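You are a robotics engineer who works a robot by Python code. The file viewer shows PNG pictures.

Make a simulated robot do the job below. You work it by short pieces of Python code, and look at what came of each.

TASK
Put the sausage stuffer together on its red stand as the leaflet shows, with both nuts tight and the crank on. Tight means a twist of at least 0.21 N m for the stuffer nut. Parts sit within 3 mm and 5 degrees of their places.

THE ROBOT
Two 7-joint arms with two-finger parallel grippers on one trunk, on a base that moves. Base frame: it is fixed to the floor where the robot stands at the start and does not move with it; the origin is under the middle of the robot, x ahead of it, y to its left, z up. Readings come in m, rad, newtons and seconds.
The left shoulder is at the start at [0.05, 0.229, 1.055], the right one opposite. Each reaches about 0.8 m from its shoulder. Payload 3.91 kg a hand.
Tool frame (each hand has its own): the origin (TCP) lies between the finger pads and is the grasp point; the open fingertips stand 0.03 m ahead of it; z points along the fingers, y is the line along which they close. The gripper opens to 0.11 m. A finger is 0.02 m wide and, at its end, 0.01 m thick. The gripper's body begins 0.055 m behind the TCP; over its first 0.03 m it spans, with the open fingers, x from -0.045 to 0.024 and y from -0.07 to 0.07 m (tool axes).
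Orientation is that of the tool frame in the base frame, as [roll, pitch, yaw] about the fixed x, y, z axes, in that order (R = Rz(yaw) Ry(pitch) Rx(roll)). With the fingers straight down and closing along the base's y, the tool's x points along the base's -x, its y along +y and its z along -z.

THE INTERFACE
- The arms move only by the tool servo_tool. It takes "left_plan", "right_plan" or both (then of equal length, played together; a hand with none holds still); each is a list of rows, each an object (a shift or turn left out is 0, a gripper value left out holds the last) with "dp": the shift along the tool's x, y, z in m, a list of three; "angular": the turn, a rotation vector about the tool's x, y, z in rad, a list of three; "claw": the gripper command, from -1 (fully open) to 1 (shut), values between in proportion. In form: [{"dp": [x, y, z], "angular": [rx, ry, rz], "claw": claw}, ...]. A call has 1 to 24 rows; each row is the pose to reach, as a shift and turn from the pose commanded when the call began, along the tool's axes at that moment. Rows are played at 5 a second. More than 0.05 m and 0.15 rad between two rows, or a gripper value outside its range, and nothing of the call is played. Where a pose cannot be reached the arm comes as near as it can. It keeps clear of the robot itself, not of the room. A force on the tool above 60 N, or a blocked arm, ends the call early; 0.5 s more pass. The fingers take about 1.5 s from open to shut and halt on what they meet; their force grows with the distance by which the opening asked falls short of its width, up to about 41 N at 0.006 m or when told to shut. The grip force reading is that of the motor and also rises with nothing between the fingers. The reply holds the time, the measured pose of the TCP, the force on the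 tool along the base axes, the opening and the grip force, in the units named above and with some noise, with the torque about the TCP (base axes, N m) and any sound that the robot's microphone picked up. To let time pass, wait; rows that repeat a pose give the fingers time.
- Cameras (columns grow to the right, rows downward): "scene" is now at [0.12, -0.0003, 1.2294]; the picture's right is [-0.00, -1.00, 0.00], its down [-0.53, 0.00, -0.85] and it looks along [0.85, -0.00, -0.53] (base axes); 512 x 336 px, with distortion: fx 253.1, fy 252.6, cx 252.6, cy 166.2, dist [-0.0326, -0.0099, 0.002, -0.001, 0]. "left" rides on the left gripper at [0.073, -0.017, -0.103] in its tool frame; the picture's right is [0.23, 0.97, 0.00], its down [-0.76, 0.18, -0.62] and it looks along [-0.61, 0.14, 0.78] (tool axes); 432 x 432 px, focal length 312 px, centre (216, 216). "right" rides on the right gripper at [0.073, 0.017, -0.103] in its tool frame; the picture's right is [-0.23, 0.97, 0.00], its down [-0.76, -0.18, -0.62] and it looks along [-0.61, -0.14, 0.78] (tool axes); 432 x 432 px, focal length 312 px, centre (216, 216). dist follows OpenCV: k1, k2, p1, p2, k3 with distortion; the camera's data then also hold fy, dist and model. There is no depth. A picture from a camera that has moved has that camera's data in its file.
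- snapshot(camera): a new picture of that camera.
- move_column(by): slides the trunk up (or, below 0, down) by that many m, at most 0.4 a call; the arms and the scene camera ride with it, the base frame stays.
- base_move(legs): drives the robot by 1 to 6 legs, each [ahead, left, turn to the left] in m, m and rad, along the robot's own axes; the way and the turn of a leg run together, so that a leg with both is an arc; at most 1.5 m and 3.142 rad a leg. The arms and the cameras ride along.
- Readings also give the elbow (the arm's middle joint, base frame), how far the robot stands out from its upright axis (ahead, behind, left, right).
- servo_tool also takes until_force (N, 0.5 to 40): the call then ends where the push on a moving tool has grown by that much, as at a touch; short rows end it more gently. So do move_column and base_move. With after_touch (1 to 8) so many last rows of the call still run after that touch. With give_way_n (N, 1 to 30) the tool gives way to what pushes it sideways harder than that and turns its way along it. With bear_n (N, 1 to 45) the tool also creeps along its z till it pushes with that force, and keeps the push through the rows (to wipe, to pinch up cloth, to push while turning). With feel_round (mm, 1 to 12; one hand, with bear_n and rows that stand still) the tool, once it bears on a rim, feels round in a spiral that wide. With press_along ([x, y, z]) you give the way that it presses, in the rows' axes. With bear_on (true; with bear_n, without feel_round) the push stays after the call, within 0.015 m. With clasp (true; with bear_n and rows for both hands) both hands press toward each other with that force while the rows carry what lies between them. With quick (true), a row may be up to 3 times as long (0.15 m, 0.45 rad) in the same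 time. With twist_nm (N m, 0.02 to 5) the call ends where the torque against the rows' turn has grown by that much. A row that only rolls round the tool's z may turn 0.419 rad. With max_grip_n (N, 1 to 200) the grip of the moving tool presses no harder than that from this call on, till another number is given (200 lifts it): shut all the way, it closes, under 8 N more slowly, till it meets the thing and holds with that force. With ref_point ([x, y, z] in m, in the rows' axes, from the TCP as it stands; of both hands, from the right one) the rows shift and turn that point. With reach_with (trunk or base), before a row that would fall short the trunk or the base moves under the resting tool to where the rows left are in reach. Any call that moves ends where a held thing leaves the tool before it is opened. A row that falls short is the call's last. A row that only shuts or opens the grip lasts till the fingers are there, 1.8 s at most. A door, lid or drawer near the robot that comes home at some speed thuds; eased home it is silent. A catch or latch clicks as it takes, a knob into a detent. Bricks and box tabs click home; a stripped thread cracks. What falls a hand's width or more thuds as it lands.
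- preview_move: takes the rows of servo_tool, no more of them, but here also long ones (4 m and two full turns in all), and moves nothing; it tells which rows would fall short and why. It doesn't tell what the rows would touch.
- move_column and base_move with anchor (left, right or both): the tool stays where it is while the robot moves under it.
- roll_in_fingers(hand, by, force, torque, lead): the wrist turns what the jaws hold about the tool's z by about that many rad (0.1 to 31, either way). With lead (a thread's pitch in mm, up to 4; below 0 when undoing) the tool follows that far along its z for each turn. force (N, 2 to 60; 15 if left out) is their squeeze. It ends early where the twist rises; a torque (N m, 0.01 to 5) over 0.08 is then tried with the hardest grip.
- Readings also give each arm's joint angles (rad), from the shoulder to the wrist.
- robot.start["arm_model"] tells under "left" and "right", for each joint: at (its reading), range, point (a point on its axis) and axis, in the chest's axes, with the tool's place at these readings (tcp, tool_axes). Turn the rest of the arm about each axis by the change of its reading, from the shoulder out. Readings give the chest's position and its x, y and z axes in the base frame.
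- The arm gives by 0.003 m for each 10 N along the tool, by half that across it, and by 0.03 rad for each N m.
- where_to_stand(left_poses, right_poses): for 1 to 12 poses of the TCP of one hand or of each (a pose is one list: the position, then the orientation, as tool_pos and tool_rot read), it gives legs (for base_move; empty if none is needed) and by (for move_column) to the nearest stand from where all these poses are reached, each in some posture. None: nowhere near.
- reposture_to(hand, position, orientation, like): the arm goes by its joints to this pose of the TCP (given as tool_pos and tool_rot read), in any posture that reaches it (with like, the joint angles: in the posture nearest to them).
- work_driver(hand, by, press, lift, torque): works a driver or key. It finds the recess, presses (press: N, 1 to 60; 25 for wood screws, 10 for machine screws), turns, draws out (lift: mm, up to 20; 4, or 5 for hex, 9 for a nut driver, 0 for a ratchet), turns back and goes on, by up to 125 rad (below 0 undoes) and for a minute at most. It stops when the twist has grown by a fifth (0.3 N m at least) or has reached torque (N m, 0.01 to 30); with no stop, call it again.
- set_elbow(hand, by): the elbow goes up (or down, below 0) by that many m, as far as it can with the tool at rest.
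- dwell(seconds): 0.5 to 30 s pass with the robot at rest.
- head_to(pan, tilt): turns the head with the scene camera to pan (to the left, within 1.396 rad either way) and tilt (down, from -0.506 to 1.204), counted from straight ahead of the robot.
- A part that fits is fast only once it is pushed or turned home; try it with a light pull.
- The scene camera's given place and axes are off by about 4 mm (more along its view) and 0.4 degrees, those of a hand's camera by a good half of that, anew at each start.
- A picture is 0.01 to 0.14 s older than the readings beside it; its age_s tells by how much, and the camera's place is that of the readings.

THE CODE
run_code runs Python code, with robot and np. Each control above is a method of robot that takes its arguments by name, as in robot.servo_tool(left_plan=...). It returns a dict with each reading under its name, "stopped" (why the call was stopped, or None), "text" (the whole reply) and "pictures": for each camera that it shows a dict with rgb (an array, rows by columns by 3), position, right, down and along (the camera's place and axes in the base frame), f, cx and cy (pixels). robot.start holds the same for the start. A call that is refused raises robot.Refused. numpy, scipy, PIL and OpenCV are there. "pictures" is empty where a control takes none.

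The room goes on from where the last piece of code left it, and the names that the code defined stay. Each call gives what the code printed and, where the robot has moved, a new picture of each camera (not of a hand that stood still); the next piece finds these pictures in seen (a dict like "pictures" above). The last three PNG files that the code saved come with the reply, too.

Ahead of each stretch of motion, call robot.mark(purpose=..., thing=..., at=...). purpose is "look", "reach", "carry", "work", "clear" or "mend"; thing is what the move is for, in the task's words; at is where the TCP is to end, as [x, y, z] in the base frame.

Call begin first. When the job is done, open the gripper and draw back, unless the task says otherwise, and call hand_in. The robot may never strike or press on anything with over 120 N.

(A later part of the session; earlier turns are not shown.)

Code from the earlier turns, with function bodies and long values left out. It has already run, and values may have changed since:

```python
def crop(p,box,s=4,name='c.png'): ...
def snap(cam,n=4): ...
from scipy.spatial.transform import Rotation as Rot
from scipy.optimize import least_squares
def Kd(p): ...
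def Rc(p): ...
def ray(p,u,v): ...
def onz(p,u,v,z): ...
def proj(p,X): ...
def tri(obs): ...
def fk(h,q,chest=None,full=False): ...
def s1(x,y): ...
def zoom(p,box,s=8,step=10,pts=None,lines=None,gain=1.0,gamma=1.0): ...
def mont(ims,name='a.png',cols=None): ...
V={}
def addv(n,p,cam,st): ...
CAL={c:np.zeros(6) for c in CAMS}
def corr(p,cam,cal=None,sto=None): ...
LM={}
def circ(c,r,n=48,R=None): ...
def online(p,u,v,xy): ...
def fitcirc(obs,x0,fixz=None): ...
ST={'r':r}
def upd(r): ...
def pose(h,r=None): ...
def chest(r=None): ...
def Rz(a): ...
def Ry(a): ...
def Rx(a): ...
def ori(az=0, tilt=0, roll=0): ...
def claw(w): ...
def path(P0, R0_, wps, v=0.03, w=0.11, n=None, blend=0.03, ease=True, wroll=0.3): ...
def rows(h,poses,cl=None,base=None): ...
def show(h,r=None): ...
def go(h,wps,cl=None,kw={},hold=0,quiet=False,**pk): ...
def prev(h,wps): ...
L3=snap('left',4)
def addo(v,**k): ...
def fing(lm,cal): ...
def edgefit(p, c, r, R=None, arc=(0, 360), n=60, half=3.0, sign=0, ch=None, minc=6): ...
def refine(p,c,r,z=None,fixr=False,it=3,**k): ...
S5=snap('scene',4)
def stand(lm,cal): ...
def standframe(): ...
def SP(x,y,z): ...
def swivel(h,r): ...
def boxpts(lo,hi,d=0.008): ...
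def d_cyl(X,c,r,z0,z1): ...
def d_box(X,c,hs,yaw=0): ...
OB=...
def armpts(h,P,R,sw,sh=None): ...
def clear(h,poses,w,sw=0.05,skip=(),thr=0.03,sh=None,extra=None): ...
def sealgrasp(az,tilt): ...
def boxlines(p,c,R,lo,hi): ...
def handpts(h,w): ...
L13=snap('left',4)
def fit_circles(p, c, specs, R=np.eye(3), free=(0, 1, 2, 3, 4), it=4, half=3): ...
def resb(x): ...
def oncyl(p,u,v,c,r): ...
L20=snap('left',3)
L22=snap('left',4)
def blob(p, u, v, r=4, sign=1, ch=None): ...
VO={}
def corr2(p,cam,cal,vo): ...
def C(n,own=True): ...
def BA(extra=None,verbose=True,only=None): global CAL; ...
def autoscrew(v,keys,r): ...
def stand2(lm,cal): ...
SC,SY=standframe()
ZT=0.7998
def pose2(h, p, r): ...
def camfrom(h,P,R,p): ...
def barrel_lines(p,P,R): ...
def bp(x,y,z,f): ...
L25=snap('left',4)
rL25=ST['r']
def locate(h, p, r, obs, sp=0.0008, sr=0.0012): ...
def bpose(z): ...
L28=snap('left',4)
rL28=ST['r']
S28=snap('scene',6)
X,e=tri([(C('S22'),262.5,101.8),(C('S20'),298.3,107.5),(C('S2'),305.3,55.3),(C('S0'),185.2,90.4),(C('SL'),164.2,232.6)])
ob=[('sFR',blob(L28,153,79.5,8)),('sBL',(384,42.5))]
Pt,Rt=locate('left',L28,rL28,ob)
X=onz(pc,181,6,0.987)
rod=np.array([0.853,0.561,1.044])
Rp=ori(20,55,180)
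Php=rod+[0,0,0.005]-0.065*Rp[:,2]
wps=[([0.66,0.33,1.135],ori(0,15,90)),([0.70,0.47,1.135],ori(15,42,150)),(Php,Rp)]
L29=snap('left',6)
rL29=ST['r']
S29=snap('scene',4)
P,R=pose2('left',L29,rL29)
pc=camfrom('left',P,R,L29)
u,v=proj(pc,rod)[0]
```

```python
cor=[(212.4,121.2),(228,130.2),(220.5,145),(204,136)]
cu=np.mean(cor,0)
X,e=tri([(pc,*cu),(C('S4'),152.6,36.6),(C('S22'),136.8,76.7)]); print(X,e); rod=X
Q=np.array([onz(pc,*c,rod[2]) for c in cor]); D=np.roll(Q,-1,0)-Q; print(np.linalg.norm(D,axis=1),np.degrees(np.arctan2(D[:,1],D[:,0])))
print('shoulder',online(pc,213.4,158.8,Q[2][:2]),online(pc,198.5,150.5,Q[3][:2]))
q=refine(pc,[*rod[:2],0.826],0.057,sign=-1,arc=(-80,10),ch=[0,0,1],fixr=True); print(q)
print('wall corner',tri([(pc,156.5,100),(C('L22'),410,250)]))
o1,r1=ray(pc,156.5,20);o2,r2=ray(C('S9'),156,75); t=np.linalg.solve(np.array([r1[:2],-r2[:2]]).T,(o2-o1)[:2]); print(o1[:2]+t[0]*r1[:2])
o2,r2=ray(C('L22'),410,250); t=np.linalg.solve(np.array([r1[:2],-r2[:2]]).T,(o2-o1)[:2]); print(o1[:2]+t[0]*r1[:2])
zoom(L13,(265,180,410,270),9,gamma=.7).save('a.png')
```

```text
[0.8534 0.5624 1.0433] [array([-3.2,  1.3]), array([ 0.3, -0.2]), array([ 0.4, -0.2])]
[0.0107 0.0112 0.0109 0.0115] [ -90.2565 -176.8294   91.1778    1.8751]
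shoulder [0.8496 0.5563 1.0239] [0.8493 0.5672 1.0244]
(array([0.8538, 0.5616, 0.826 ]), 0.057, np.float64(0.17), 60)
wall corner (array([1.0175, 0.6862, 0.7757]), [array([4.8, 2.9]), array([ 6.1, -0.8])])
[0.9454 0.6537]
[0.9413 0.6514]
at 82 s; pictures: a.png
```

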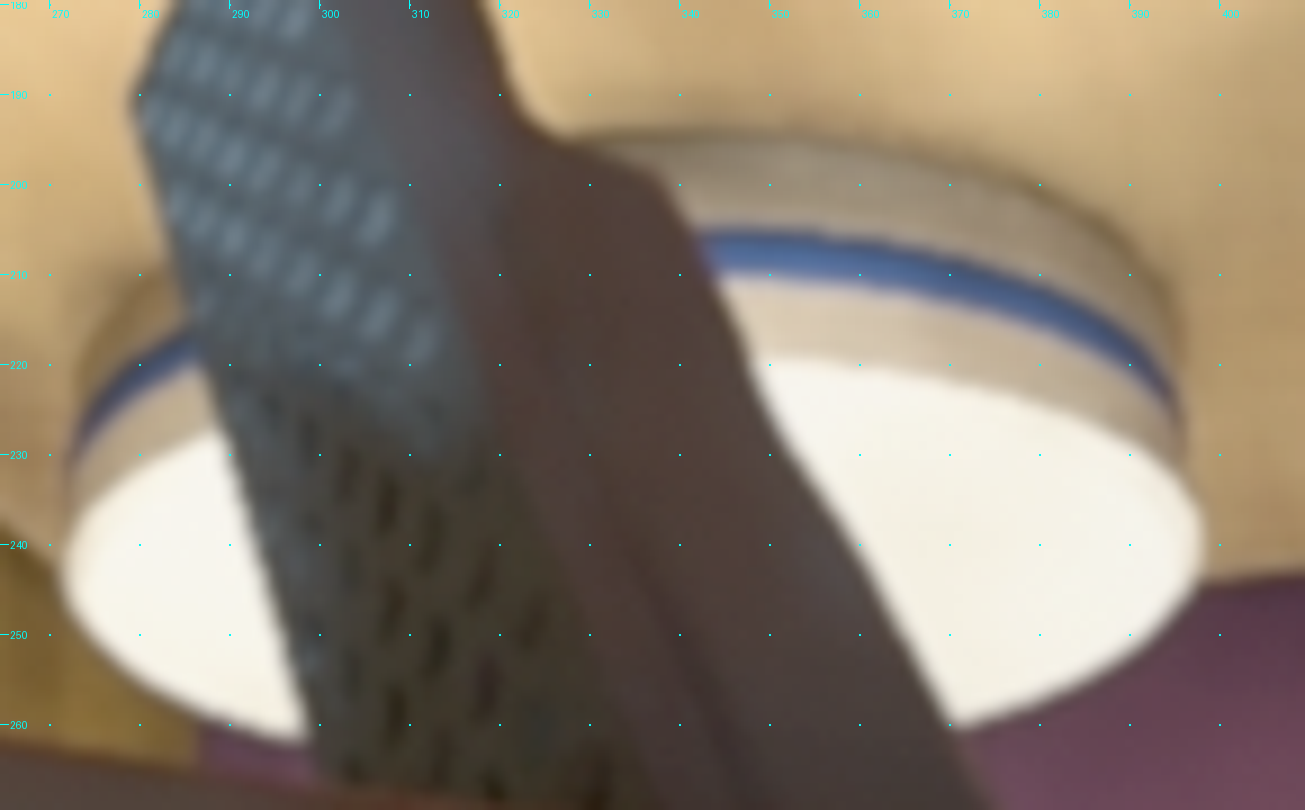

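```python
rod=np.array([0.854,0.5617,1.044]); Pg=np.array([*rod[:2],1.010])-0.005*Rp[:,2]
print(Pg); prev('left',[(Pg,Rp)])
robot.mark(purpose="reach", thing="piston with its threaded rod", at=Pg.tolist())
B=pose2('left',L29,rL29)
ps=path(*B,[(Pg-0.04*Rp[:,2]+[0,0,0.004],Rp),(Pg,Rp)],v=0.016,blend=0.015); ps+=ps[-1:]*2
r=upd(robot.servo_tool(left_plan=rows('left',ps,[claw(0.045)]*(len(ps)-1)+[1.0],base=B))); show('left')
L30=snap('left',4); rL30=ST['r']; addv('L30',L30,'left',2)
if 0.012<r['left_width']<0.022:
    robot.mark(purpose="carry", thing="piston into the barrel", at=[0.70,0.298,1.078])
    P,R=pose('left'); r=go('left',[(P+[-0.004,-0.002,0.025],R)],v=0.008,cl=1,hold=3)
L31=snap('left',4); rL31=ST['r']; addv('L31',L31,'left',2); S31=snap('scene',6); addv('S31',S31,'scene',2)
mont([zoom(L30,(130,100,300,270),4,20,gamma=.8),zoom(L31,(130,100,300,270),4,20,gamma=.8)],'a.png')
zoom(S31,(110,50,190,160),9).save('b.png')
```

```text
[0.8502 0.5603 1.0129]
every row is in reach
left t 84.1 pos [0.8506, 0.5585, 1.0126] rot [3.135, -0.963, 0.35] F [0.8, -1.7, -0.5] T [0.02, 0.07, 0.11] w 0.0175 gf 40.9 
   q [1.485, 0.876, -1.604, 0.782, 1.208, -0.55, -2.655] elbow [0.4076, 0.4577, 1.1507] chest [0.147, 0.0026, 1.1719] stopped None
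    ["left joints allow a turn about the tool's z of: [0.349, -5.934]"]
left t 86.5 pos [0.8474, 0.5586, 1.0389] rot [3.138, -0.96, 0.353] F [-1.0, -0.3, -9.5] T [-0.05, 0.02, 0.01] w 0.0175 gf 40.8 
   q [1.536, 0.908, -1.593, 0.845, 1.187, -0.614, -2.642] elbow [0.4035, 0.4654, 1.1642] chest [0.1481, 0.0041, 1.171] stopped None
    ["left joints allow a turn about the tool's z of: [0.349, -5.934]"]
at 86 s; pictures: scene, left, a.png, b.png
```

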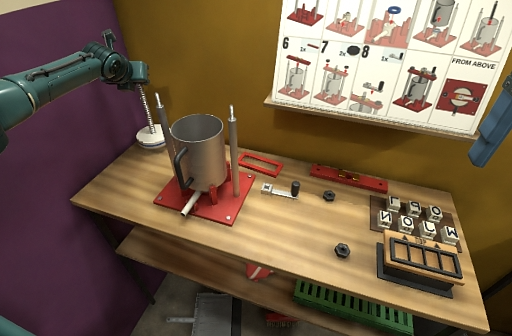

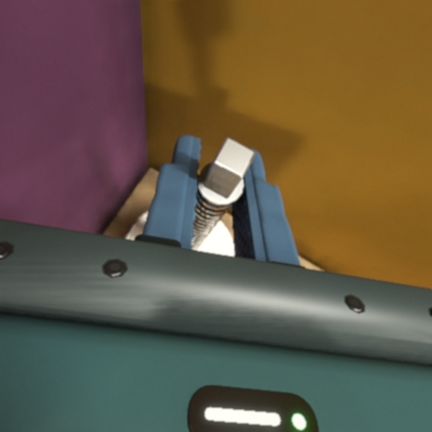

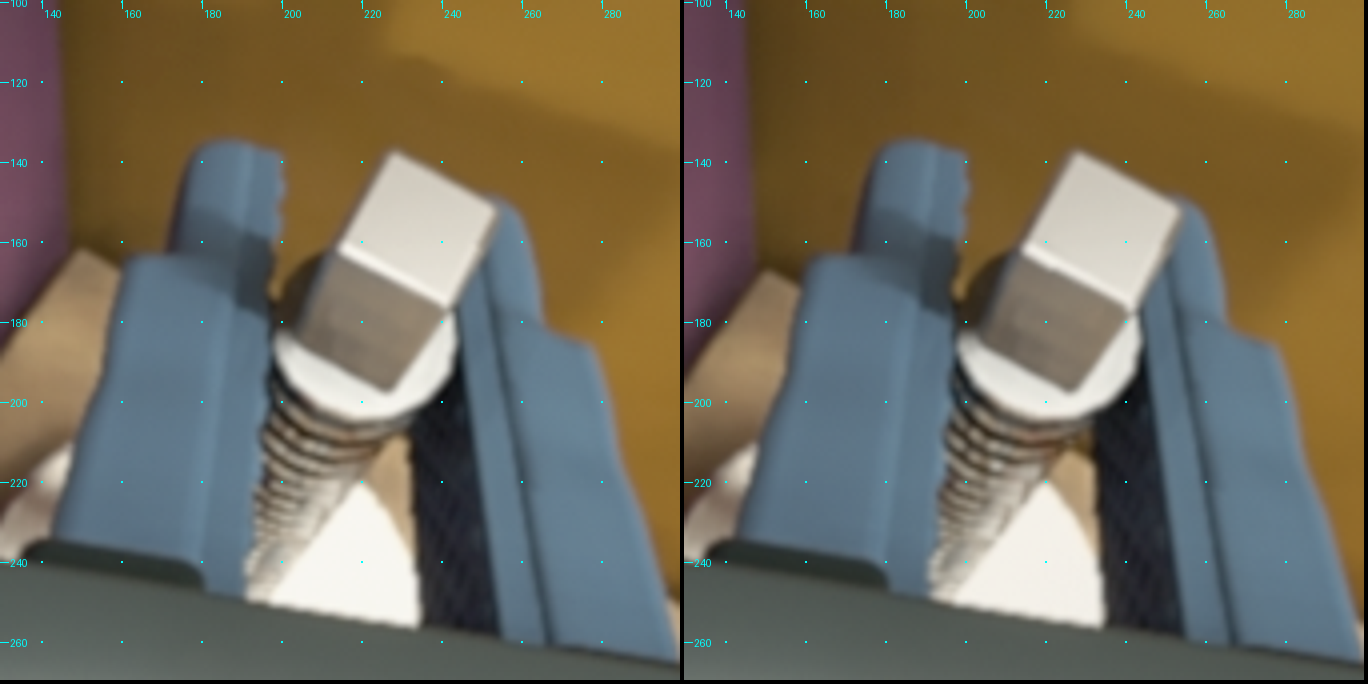

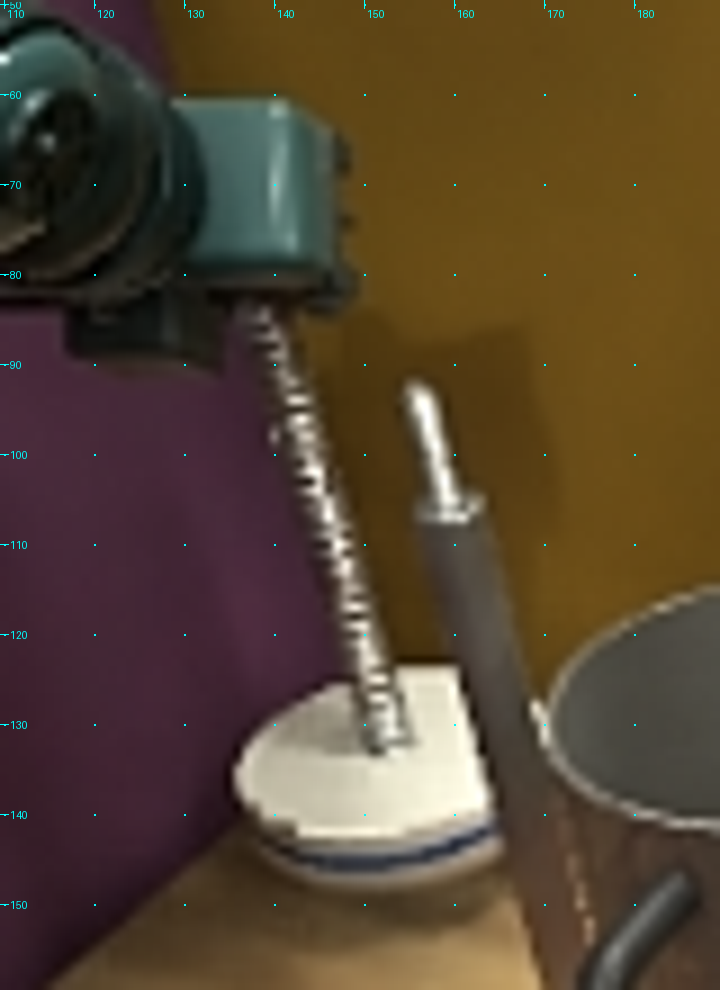

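```python
P30,R30=pose2('left',L30,rL30)
pb_t=R30.T@(np.array([*rod[:2],ZT])-P30); pa_t=R30.T@np.array([0,0,1.]); print(pb_t,pa_t)
pb_t[1]=0; pa_t[1]=0; pa_t/=np.linalg.norm(pa_t)
pc=camfrom('left',P30,R30,L30); Q=np.array([onz(pc,*c,1.044) for c in [(228,137),(254.5,152),(242,177),(213.7,161.7)]]); D=np.roll(Q,-1,0)-Q; print(Q.mean(0),np.linalg.norm(D,axis=1),np.degrees(np.arctan2(D[:,1],D[:,0])))
sqy=np.mean((np.degrees(np.arctan2(D[:,1],D[:,0]))+45)%90-45); print('square yaw',sqy)
R0p=Rot.align_vectors([[0,0,1]],[R30@pa_t])[0].as_matrix()@R30
def pp(x,y,z,f=1): R=Rz(f*(SY-np.radians(sqy)))@R0p; return np.array([x,y,z])-R@pb_t,R
held=np.vstack([circ([0,0,z],0.057,32) for z in (0,0.026)]+[circ([0,0,z],0.009,8) for z in np.arange(0.03,0.24,0.02)]); held=(held)@R0p+pb_t
wps=[pp(0.825,0.52,0.93,0.2),pp(0.803,0.43,1.03,0.6),pp(0.80,0.355,1.04),pp(0.765,0.3,1.04),pp(0.7036,0.2995,1.035),pp(0.7036,0.2995,1.024)]
clear('left',path(*pose('left'),wps,v=0.022,blend=0.025),0.018,thr=0.04,skip=('piston',),extra=held); prev('left',wps); print(len(path(*pose('left'),wps,v=0.022)),wps[-1][0])
```

```text
[-0.1726 -0.0029  0.1253] [ 0.8206  0.0037 -0.5714]
[0.8552 0.5599 1.044 ] [0.0101 0.0103 0.0103 0.0105] [ -89.7812 -178.6212   91.2288    0.162 ]
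square yaw 0.7471079018327522
max reach 0.571 {('held', 'barrel'): (0.011, 25), ('held', 'colR'): (0.024, 25), ('held', 'colL'): (0.025, 24), ('held', 'table'): (0.03, 0), ('held', 'wall'): (0.034, 0), ('held', 'side'): (0.037, 0)}
every row is in reach
26 [0.6996 0.2983 1.2372]
at 86 s; pictures: scene
```

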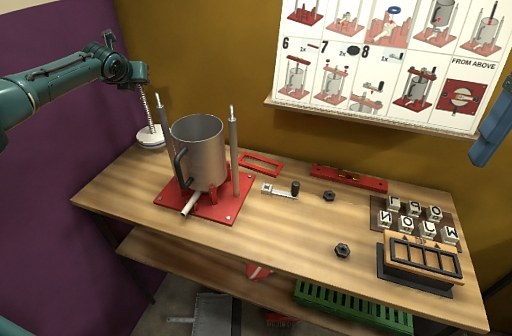

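```python
r=go('left',wps,n=24,v=0.022,blend=0.025,cl=1)
L32=snap('left',6); rL32=ST['r']; addv('L32',L32,'left',2); S32=snap('scene',8); addv('S32',S32,'scene',2)
P,R=pose2('left',L32,rL32); pc=camfrom('left',P,R,L32); b=P+R@pb_t; a=R@pa_t; print(b,a)
zoom(L32,(90,100,340,280),5,20,gamma=.8,lines=[proj(pc,circ(b+a*.026,.057))]).save('a.png')
zoom(S32,(150,85,245,160),13,gamma=.8).save('b.png')
```

```text
left t 91.6 pos [0.6984, 0.2974, 1.2353] rot [3.141, -0.962, 0.299] F [0.3, -0.1, -9.8] T [-0.03, 0.03, 0.02] w 0.0175 gf 40.8 
   q [2.035, 0.962, -1.573, 1.873, 1.044, -1.484, -1.976] elbow [0.3679, 0.4773, 1.2551] chest [0.1483, 0.0027, 1.1701] stopped None
    ["left joints allow a turn about the tool's z of: [1.047, -5.585]"]
[0.7027 0.2979 1.0219] [0.0008 0.0012 1.    ]
at 92 s; pictures: scene, left, a.png, b.png
```

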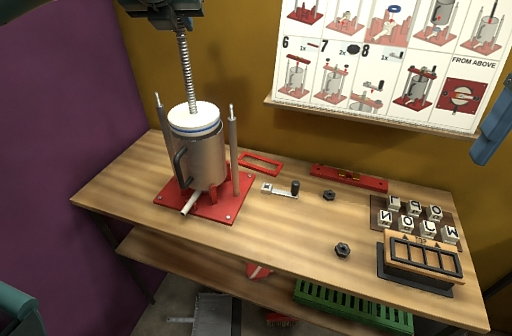

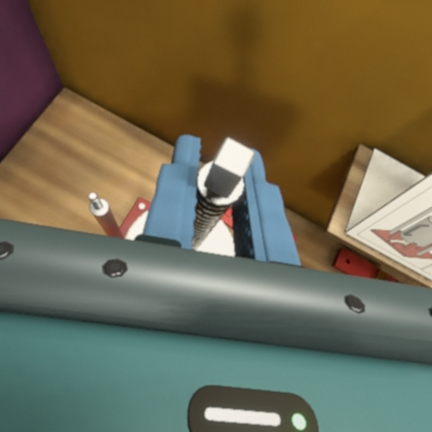

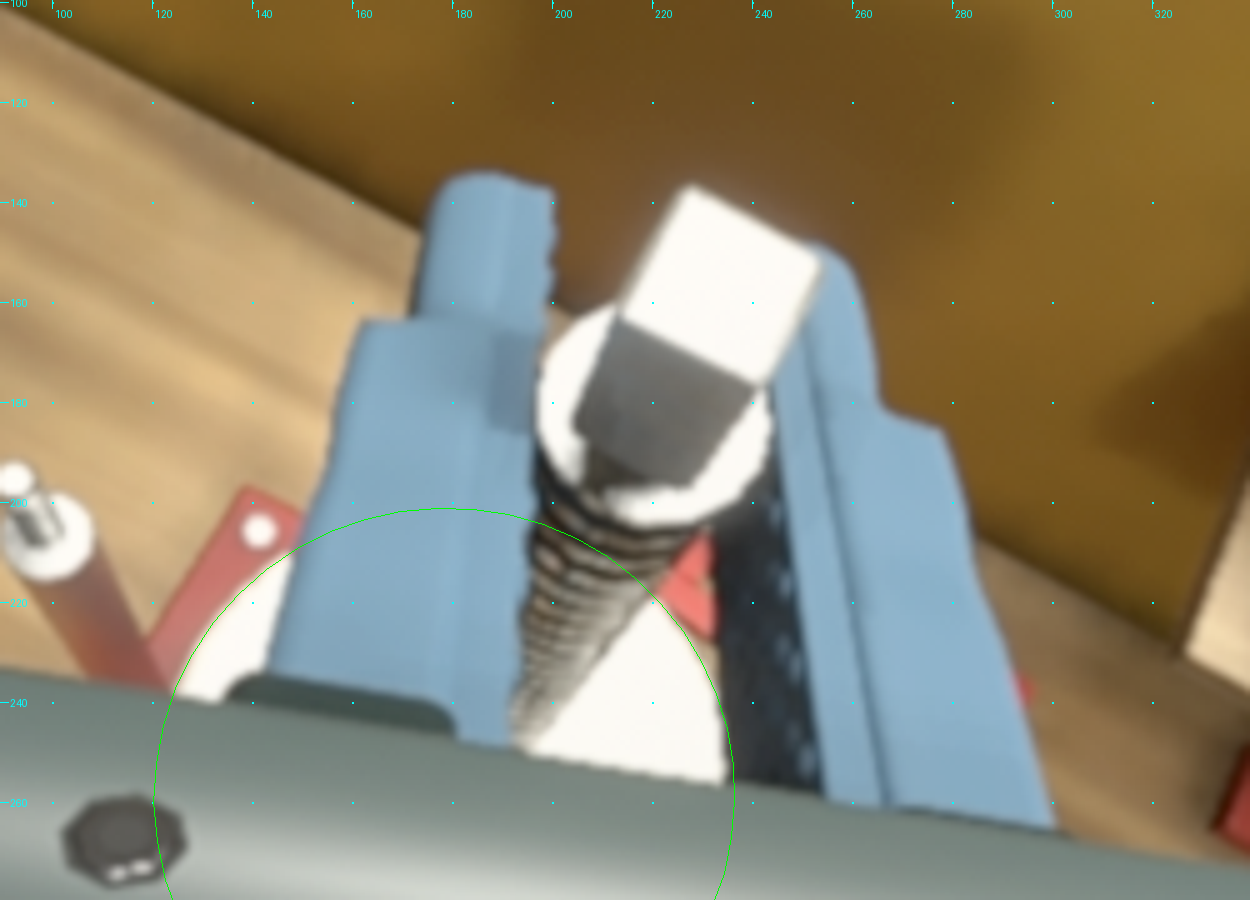

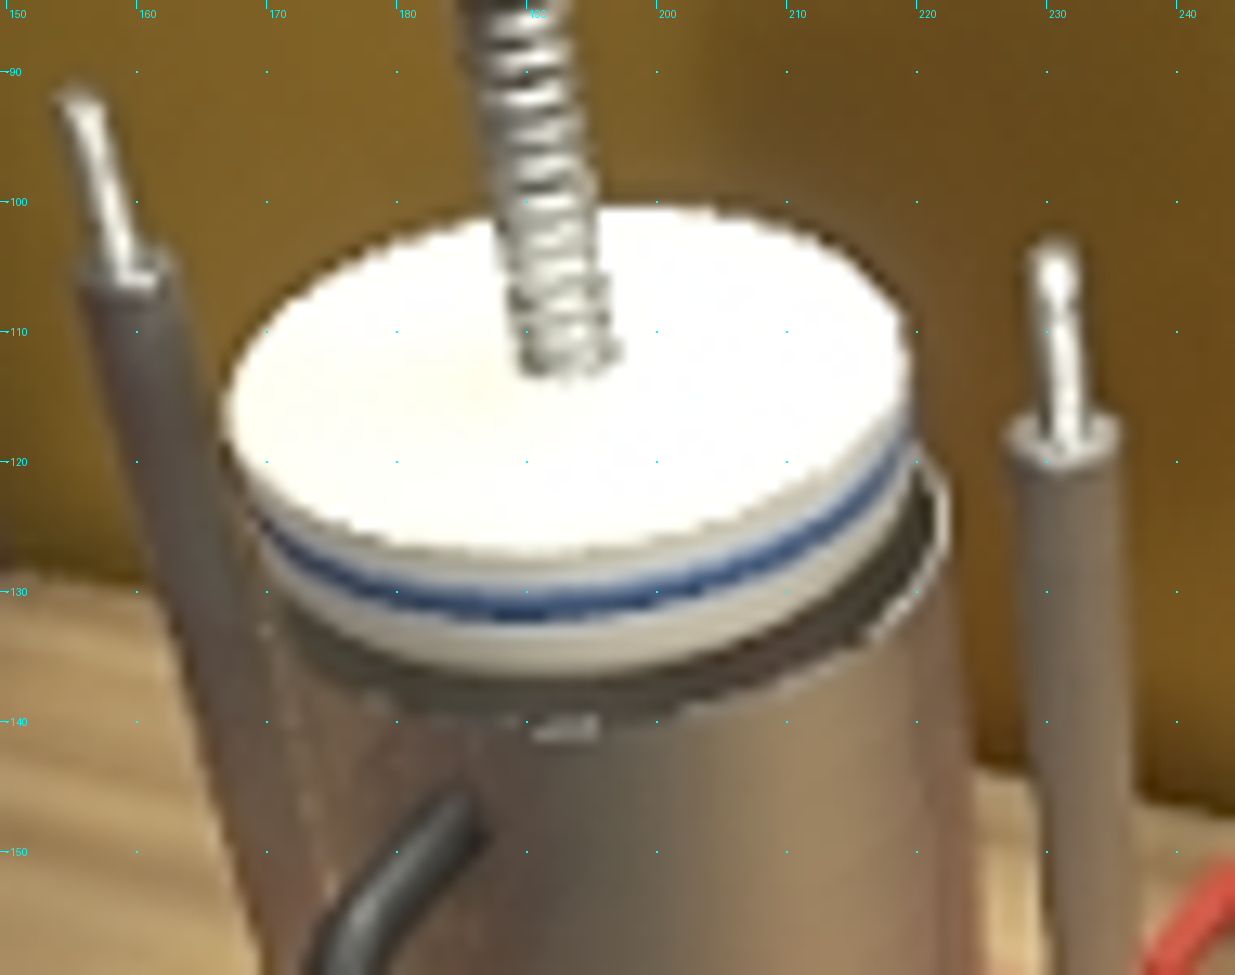

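```python
Pt,Rt=locate('left',L32,rL32,[('studL',(92.4,195.2)),('shL',(99.3,206.6)),('sBL',(141.2,205.7))])
pc=camfrom('left',Pt,Rt,L32); b=Pt+Rt@pb_t; print('model',b)
def fixscene(v,obs):
    p=C(v,False)
    def mk(x): return corr2(V[v][0],'scene',CAL,x)
    s=least_squares(lambda x:np.concatenate([(proj(mk(x),[LM[k] for k,_ in obs])-np.array([u for _,u in obs])).ravel()/.3,x/np.array([.0008]*3+[.0012]*3)]),np.zeros(6),x_scale=1e-3)
    VO[v]=s.x; print('scene fix',s.x,np.round(s.fun[:-6]*.3,1))
def scr(v,keys=('sFR','sFL','sBR')): return [(k,blob(V[v][0],*proj(C(v),LM[k])[0],3)) for k in keys]
fixscene('S32',scr('S32')+[('studL',(155.7,92.4)),('studR',(230.5,104.2)),('shR',(231.3,118.2))])
e1=np.vstack([edgefit(pc,b+[0,0,.026],.057,arc=(62,95),n=12,sign=-1,ch=[0,.5,.5]),edgefit(pc,b+[0,0,.026],.057,arc=(-52,-22),n=12,sign=-1,ch=[0,.5,.5])])
e2=edgefit(C('S32'),b+[0,0,.026],.057,arc=(0,360),n=72,sign=-1,ch=[0,0,1],half=2.5)
print(len(e1),len(e2))
for z in (1.046,1.048,1.05): print(z,'hand',fitcirc([(pc,e1)],[.7,.3,.057],z)[0],'scene',fitcirc([(C('S32'),e2)],[.7,.3,.057],z)[0])
print(fitcirc([(pc,e1),(C('S32'),e2)],[.7,.3,.057,1.048])[0])
zoom(L32,(110,190,250,265),9,20,pts=e1).save('a.png')
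zoom(S32,(160,95,230,145),16,gamma=.8,pts=e2,lines=[proj(C('S32'),circ([.7036,.2992,1.012],.059))]).save('b.png')
```

```text
locate [-0.0037 -0.0001 -0.0008  0.      0.0013  0.0008] [ 0.   0.9 -0.5  0.4 -0.1 -0.2]
model [0.6987 0.2978 1.0211]
scene fix [-0.0003 -0.0002  0.0004  0.     -0.0002  0.0001] [ 0.1  0.2 -0.1  0.1  0.1 -0.2 -0.1 -0.2  0.   0.   0.1  0.1]
24 71
1.046 hand [0.7001 0.2985 0.0566] scene [0.7034 0.3009 0.0581]
1.048 hand [0.6997 0.2986 0.0562] scene [0.7003 0.2989 0.0577]
1.05 hand [0.6994 0.2986 0.0558] scene [0.6971 0.297  0.0573]
[0.6973 0.2973 0.0573 1.0498]
at 92 s; pictures: a.png, b.png
```

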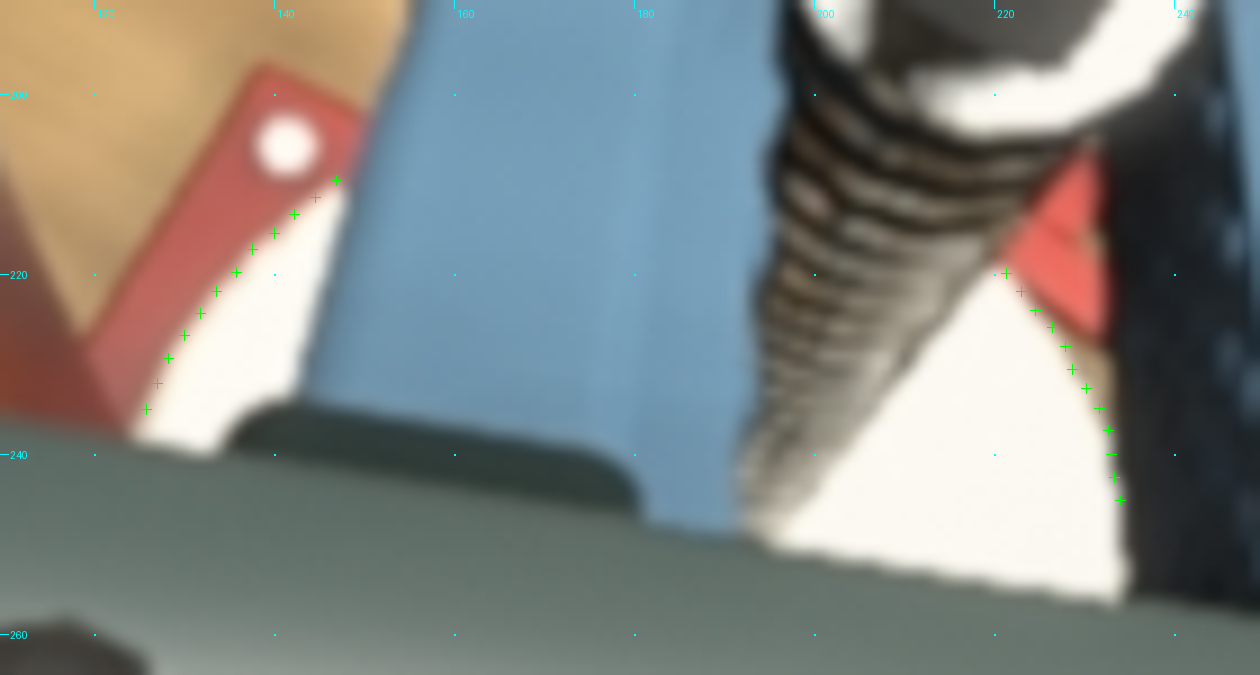

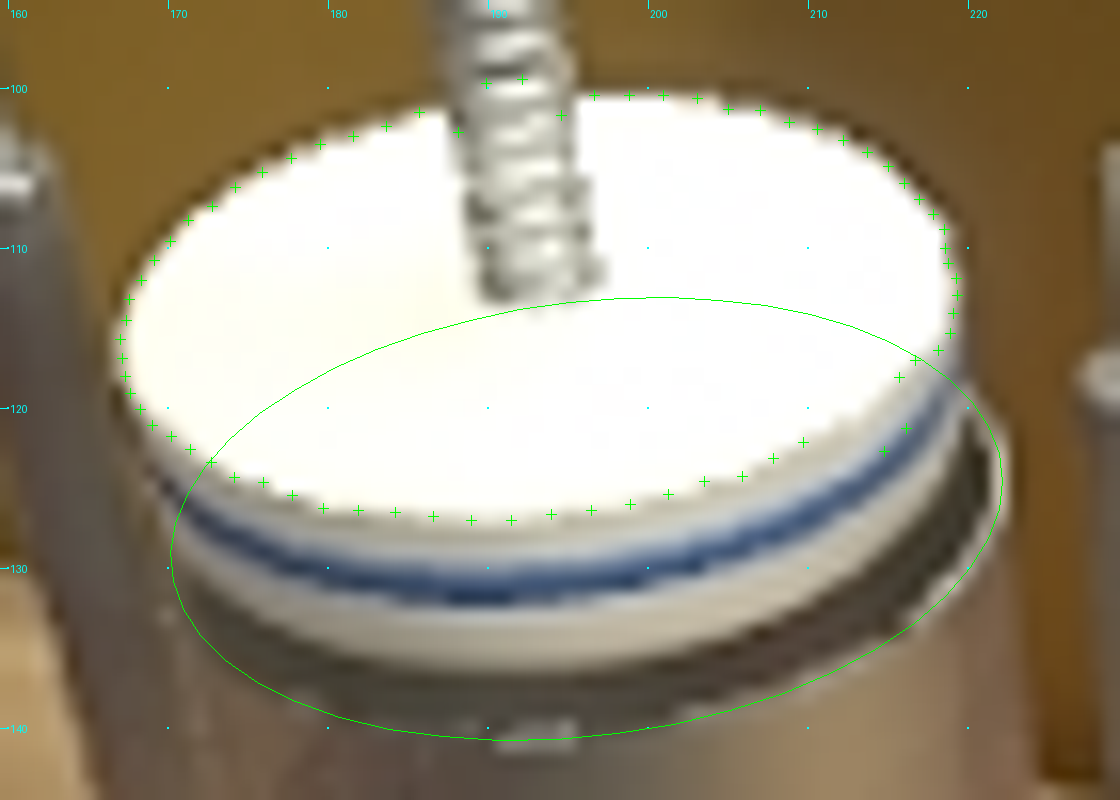

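```python
P,R=pose('left'); d=np.array([0.0039,0.0007,0])
ps=[(P+d*0.5+[0,0,-0.001],R),(P+d+[0,0,-0.003],R)]+[(P+d+[0,0,-dz],R) for dz in (0.005,0.007,0.009,0.011,0.013,0.015,0.018,0.022,0.026,0.03,0.035,0.04)]
r=upd(robot.servo_tool(left_plan=rows('left',ps,1),until_force=4)); show('left')
L33=snap('left',4); rL33=ST['r']; addv('L33',L33,'left',2); S33=snap('scene',6); addv('S33',S33,'scene',2)
zoom(L33,(60,160,260,280),6,20,gamma=.8).save('a.png')
zoom(S33,(150,85,245,160),13,gamma=.8).save('b.png')
```

```text
left t 94.8 pos [0.7042, 0.2989, 1.196] rot [3.141, -0.962, 0.299] F [0.3, 0.4, -9.4] T [0.0, 0.02, 0.01] w 0.0175 gf 40.7 
   q [1.96, 0.988, -1.602, 1.918, 0.97, -1.433, -1.92] elbow [0.368, 0.4776, 1.2382] chest [0.1482, 0.0026, 1.1701] stopped None
    ["left joints allow a turn about the tool's z of: [1.222, -6.283]"]
at 95 s; pictures: scene, left, a.png, b.png
```

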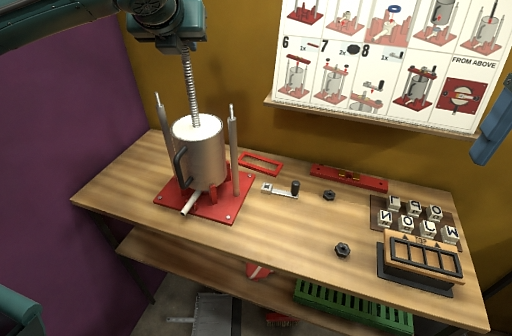

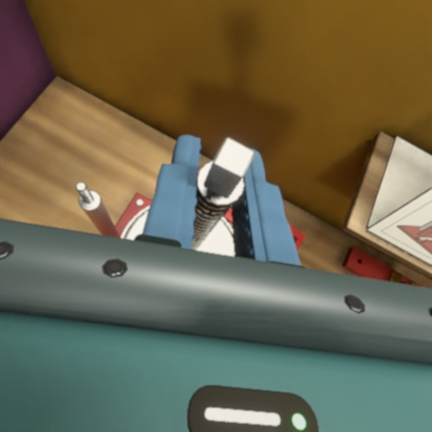

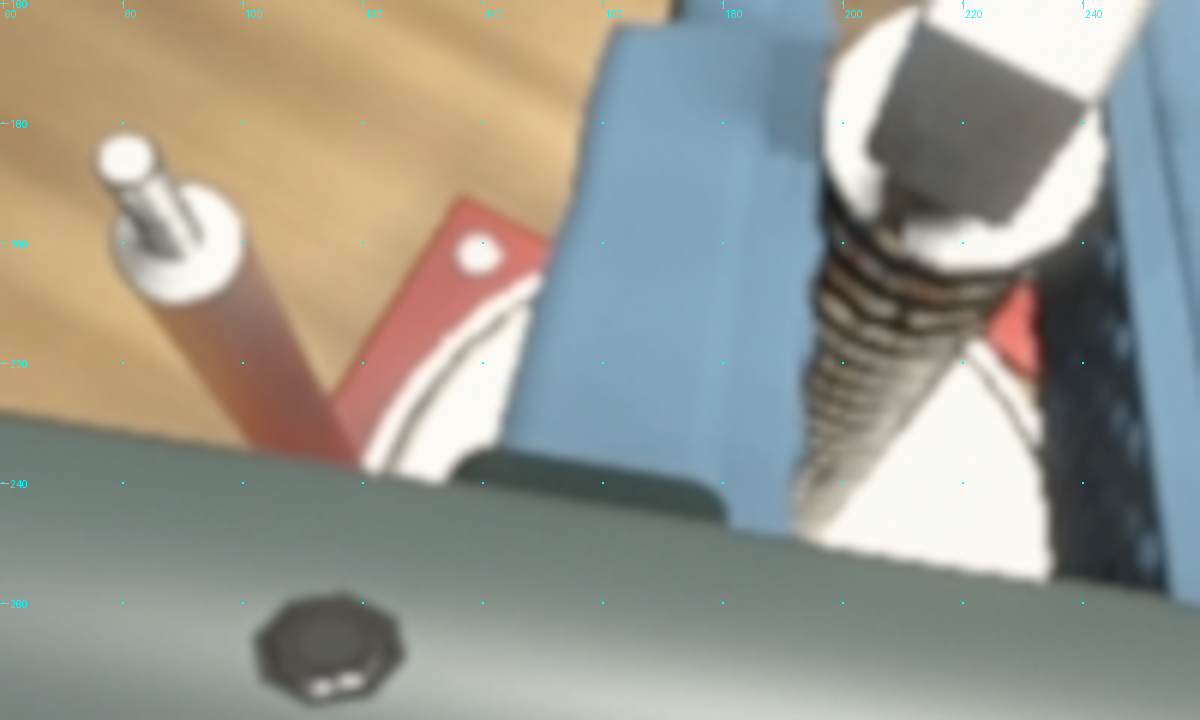

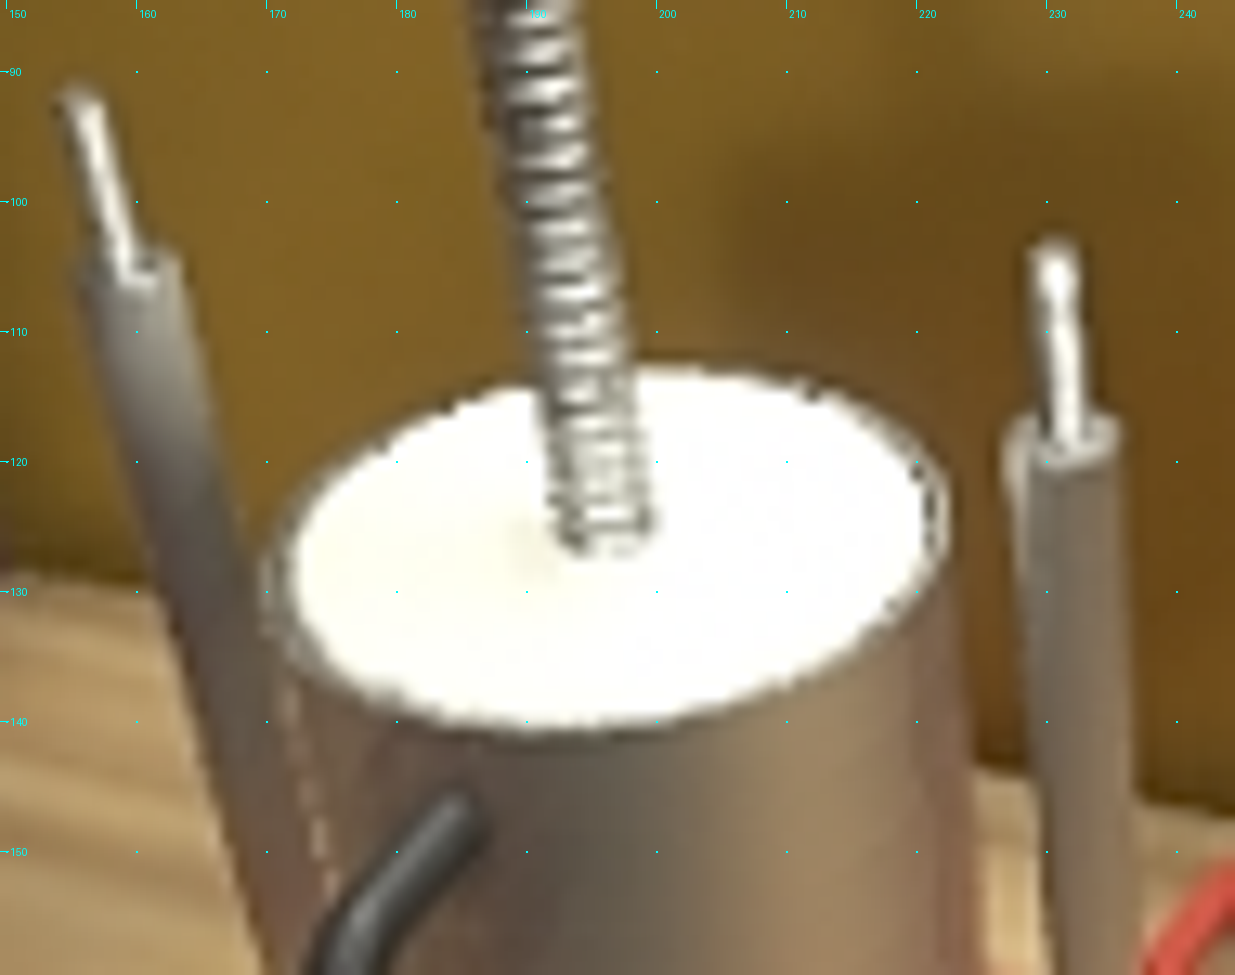

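```python
P,R=pose('left'); P0=P.copy()
clear('left',[(P+[0,0,-0.12],R)],0.045,thr=0.04,skip=('piston',))
ps=path(P,R,[(P+[-0.0004,0.0003,-0.103],R)],v=0.014)
r=upd(robot.servo_tool(left_plan=rows('left',ps,1))); show('left')
P,R=pose('left')
ps=[(P+[0,0,-dz],R) for dz in np.arange(0.003,0.0271,0.002)]; ps.append((ps[-1][0]+[0,0,-0.0025],R))
r=upd(robot.servo_tool(left_plan=rows('left',ps,1),until_force=7,after_touch=1)); show('left')
L34=snap('left',4); rL34=ST['r']; addv('L34',L34,'left',2); S34=snap('scene',6); addv('S34',S34,'scene',2)
P,R=pose2('left',L34,rL34); print('disc bottom',P+R@pb_t,R@pa_t)
```

```text
max reach 0.359 {('body', 'colR'): (0.032, 0), ('fingers', 'colR'): (0.036, 0), ('fingers', 'barrel'): (0.036, 0)}
left t 97.3 pos [0.7023, 0.2991, 1.0929] rot [3.139, -0.963, 0.3] F [0.3, 0.6, -9.3] T [0.02, 0.02, -0.01] w 0.0175 gf 41.3 
   q [1.765, 1.037, -1.7, 2.019, 0.733, -1.323, -1.738] elbow [0.3677, 0.49, 1.2058] chest [0.1474, 0.0034, 1.1735] stopped None
    ["left joints allow a turn about the tool's z of: [1.396, -6.283]"]
left t 100.4 pos [0.7019, 0.2984, 1.0791] rot [3.139, -0.963, 0.3] F [1.8, 0.3, -1.8] T [0.04, 0.16, 0.02] w 0.0175 gf 41.1 
   q [1.731, 1.038, -1.71, 2.025, 0.693, -1.307, -1.712] elbow [0.3672, 0.4867, 1.1977] chest [0.1469, 0.0033, 1.1735] stopped None
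    ["left joints allow a turn about the tool's z of: [1.571, -6.283]", 'a touch in row 10; it went on from row 14']
disc bottom [0.7061 0.299  0.8657] [-0.0001  0.0011  1.    ]
at 100 s; pictures: scene, left
```

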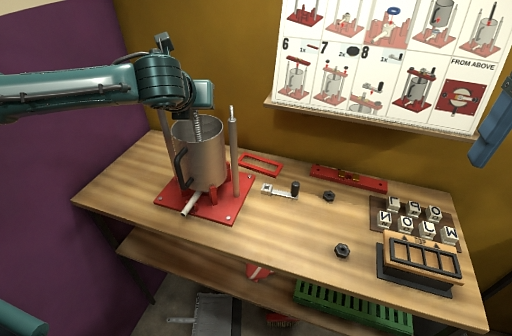

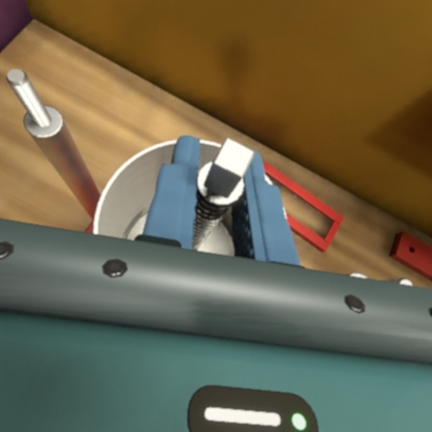

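```python
p=C('R20')
Q=np.array([onz(p,*c,0.8155) for c in [(208.7,224),(317.3,210.4),(317.6,225.2),(211.2,238.3)]]); print(Q,np.linalg.norm(np.roll(Q,-1,0)-Q,axis=1),Q.mean(0))
print('board',[onz(p,*c,0.803) for c in [(228.3,209),(216.5,157)]],'die',onz(p,205.5,215.5,0.823),onz(C('R21'),248.5,207,0.823))
print('brass',[onz(p,*c,0.821) for c in [(248.5,223.5),(257,222.5),(257,232.5),(269,221),(277.5,220),(277.5,229.5)]])
print('thing on floor',[onz(C('L28'),u,v,z) for u,v in ((0,3),(27,5),(18,12)) for z in (0.0,0.1)])
print(tri([(C('L28'),18,12),(camfrom('left',*pose2('left',L25,rL25),L25),12,16)]))
mont([zoom(L28,(0,0,110,110),6),zoom(L25,(0,0,110,110),6)],'a.png')
mont([zoom(L3,(90,195,160,245),10,gamma=.7),zoom(S5,(372,135,415,160),16,gamma=.7)],'b.png')
crop(S34,(0,200,512,336),3,'c.png')
```

```text
[[ 0.8375 -0.1886  0.8155]
 [ 0.8516  0.0276  0.8155]
 [ 0.8906  0.0273  0.8155]
 [ 0.8769 -0.1927  0.8155]] [0.2166 0.039  0.2204 0.0397] [ 0.8641 -0.0816  0.8155]
board [array([ 0.8183, -0.1437,  0.803 ]), array([ 0.7   , -0.1412,  0.803 ])] die [ 0.8089 -0.188   0.823 ] [ 0.8089 -0.1879  0.823 ]
brass [array([ 0.8497, -0.1093,  0.821 ]), array([ 0.8509, -0.0923,  0.821 ]), array([ 0.8775, -0.0961,  0.821 ]), array([ 0.8525, -0.0684,  0.821 ]), array([ 0.8537, -0.0516,  0.821 ]), array([ 0.8788, -0.0541,  0.821 ])]
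thing on floor [array([ 0.1678, -0.1908,  0.    ]), array([ 0.2044, -0.1474,  0.1   ]), array([ 0.2333, -0.1401,  0.    ]), array([ 0.2644, -0.1009,  0.1   ]), array([ 0.2188, -0.1777,  0.    ]), array([ 0.2511, -0.1354,  0.1   ])]
(array([ 0.0123, -0.4466, -0.6371]), [array([-0.1, -0.3]), array([0.1, 0.3])])
at 100 s; pictures: a.png, b.png, c.png
```

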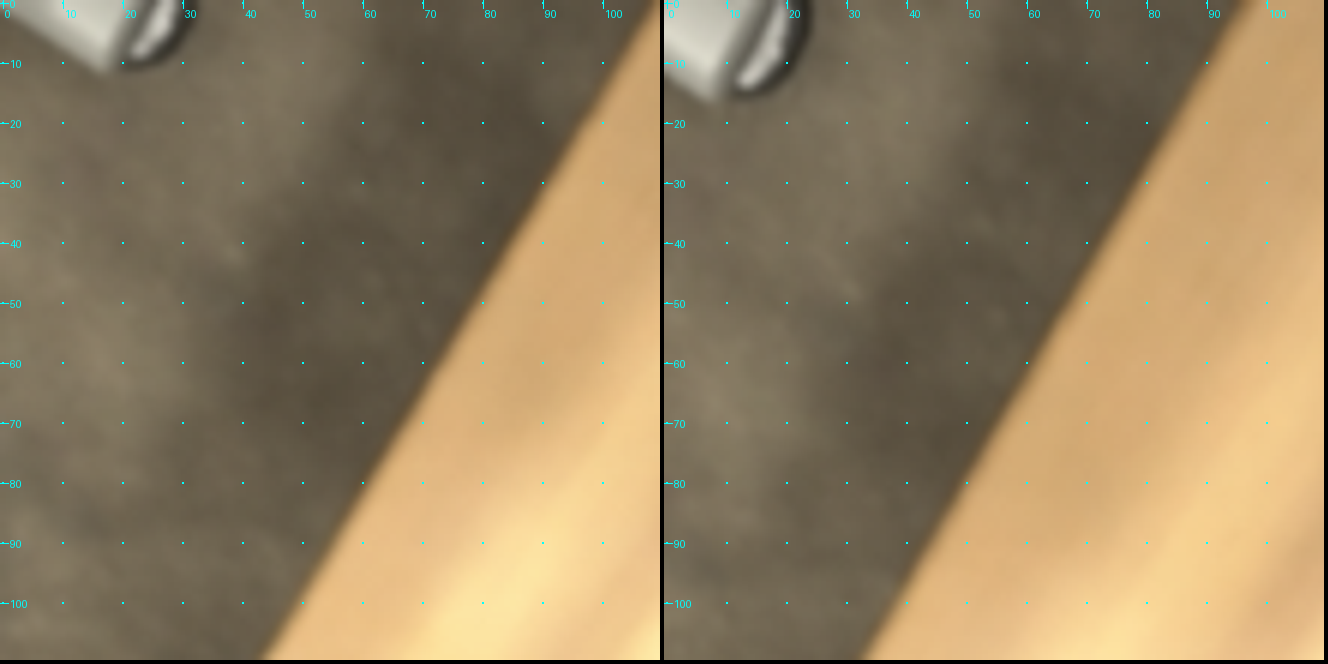

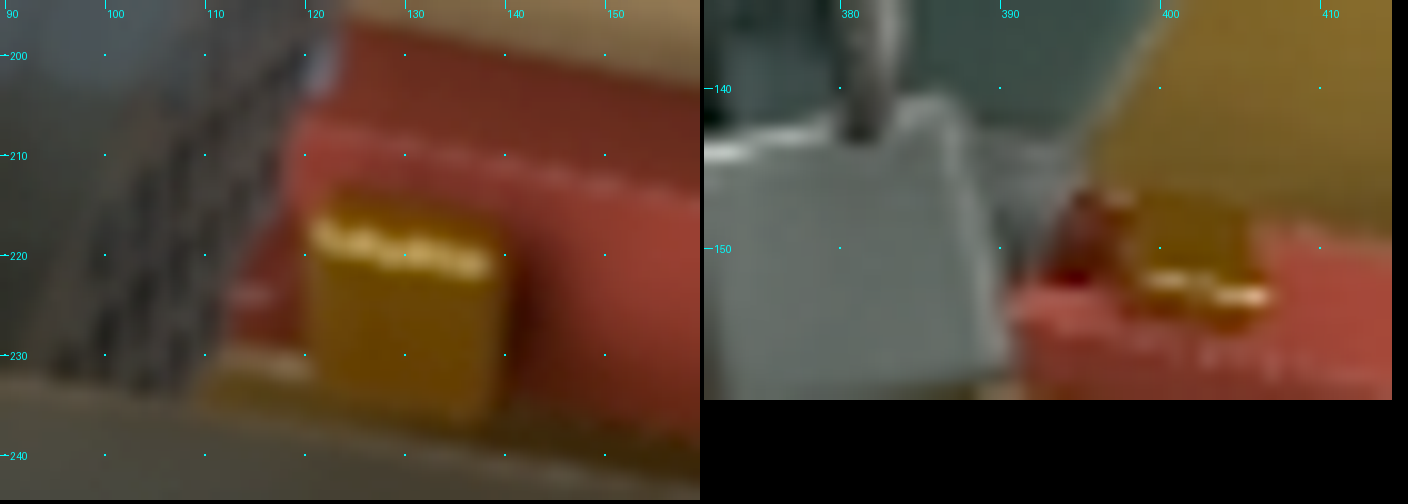

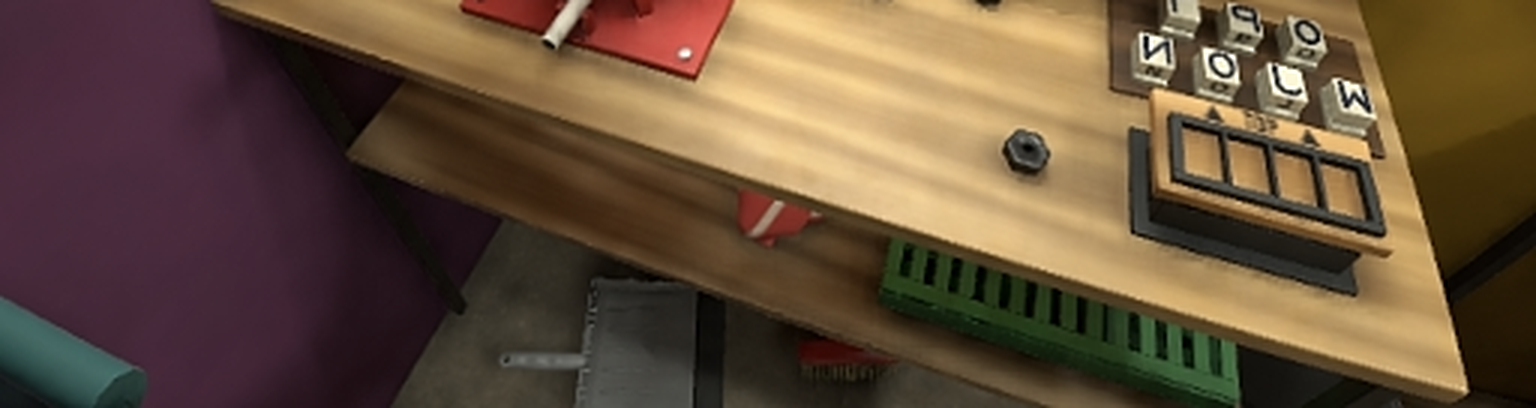

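```python
print('right bracket',tri([(C('S0'),327,101),(C('SL'),306.5,235.5)]),'rack unit',onz(C('S1'),397,236,0))
OB.pop('piston'); OB['rod']=lambda X:d_cyl(X,SC,.009,.87,1.11)
OB['nut2']=lambda X:d_cyl(X,LM['nut2'],.02,.8,.818); OB['nut1']=lambda X:d_cyl(X,LM['nut1'],.02,.8,.818)
OB['crank']=lambda X:np.minimum(d_cyl(X,LM['knob'],.01,.8,.853),d_box(X,[.75,.1,.809],[.013,.052,.01]))
OB['dice']=lambda X:np.minimum(d_box(X,[.752,-.26,.812],[.06,.105,.013],-.035),d_box(X,[.63,-.23,.83],[.06,.085,.04],-.035))
OB['board']=lambda X:d_box(X,[.757,-.25,.8],[.06,.108,.004],-.035)
OB['elbow']=lambda X:np.minimum(d_cyl(X,SC,.024,.8,.865),d_box(X,SP(-.07,0,.833),[.053,.009,.009],SY))
bar=np.array([0.8644,-0.0817,ZT]); byaw=-3.6; LEAN=43
def bargrasp(w,lean=LEAN,off=0.0):
    R=ori(-90+byaw,lean,180); t=np.radians(lean); ax=Rz(np.radians(byaw))
    f=0.031*np.sin(t)-0.01*np.cos(t)+0.002
    return bar+ax@[0.02+0.004-w/2,f+off,0.031*np.cos(t)+0.01*np.sin(t)+0.0012],R
Pg,Rg=bargrasp(0.07); print(Pg)
def shoulder(x,y,hd,z): return np.array([x,y,z])+Rz(np.radians(hd))@[0.047,0.229,0]
sh=shoulder(0.205,-0.18,-15,1.0); print(sh)
ax=Rz(np.radians(byaw)); Rt_=lambda a:Rot.from_rotvec(ax@[0,-np.radians(a),0]).as_matrix()@Rg
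wpa=[([0.68,-0.05,0.93],ori(-93,15,150)),([0.74,-0.065,0.885],Rt_(12)),([0.80,-0.068,0.875],Rt_(22)),(Pg+[0,0,0.026],Rt_(8)),(Pg,Rg)]
clear('left',path(np.array([0.658,-0.036,0.96]),ori(0,0),wpa,v=0.012,blend=0.012),0.07,thr=0.035,sh=sh)
clear('left',[(Pg,Rg)],0.07,thr=0.035,sh=sh)
Rpl=ori(-90+np.degrees(SY),LEAN,180)
for z in (1.079,1.15): clear('left',[(SP(0,0.016,z),Rpl)],0.04,thr=0.035,sh=shoulder(0.205,-0.18,-15,1.24))
```

```text
right bracket (array([ 0.9453, -0.2585,  0.9718]), [array([0.6, 0.1]), array([-0.6, -0.1])]) rack unit [ 0.5408 -0.7144  0.    ]
[ 0.8544 -0.0652  0.8305]
[0.3097 0.029  1.    ]
max reach 0.555 {('wrist', 'shelf'): (-0.008, 41), ('fore', 'shelf'): (0.0, 42), ('fingers', 'table'): (0.001, 44), ('body', 'wall'): (0.004, 44), ('fingers', 'wall'): (0.011, 43), ('cam', 'shelf'): (0.013, 35), ('elb', 'barrel'): (0.015, 37), ('fingers', 'nut2'): (0.016, 44), ('wrist', 'wall'): (0.016, 44), ('fore', 'colR'): (0.023, 39), ('flange', 'shelf'): (0.024, 35), ('flange', 'wall'): (0.025, 44), ('cam', 'wall'): (0.028, 44), ('fore', 'wall'): (0.034, 44)}
max reach 0.555 {('wrist', 'shelf'): (-0.004, 0), ('fingers', 'table'): (0.001, 0), ('fore', 'shelf'): (0.002, 0), ('body', 'wall'): (0.004, 0), ('fingers', 'wall'): (0.011, 0), ('fingers', 'nut2'): (0.016, 0), ('wrist', 'wall'): (0.016, 0), ('flange', 'wall'): (0.025, 0), ('cam', 'wall'): (0.028, 0), ('fore', 'colR'): (0.031, 0), ('fore', 'wall'): (0.034, 0)}
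max reach 0.577 {('body', 'colL'): (0.009, 0), ('fingers', 'rod'): (0.011, 0)}
max reach 0.578 {('fingers', 'rod'): (0.015, 0)}
at 100 s; pictures: none, as the robot has not moved
```

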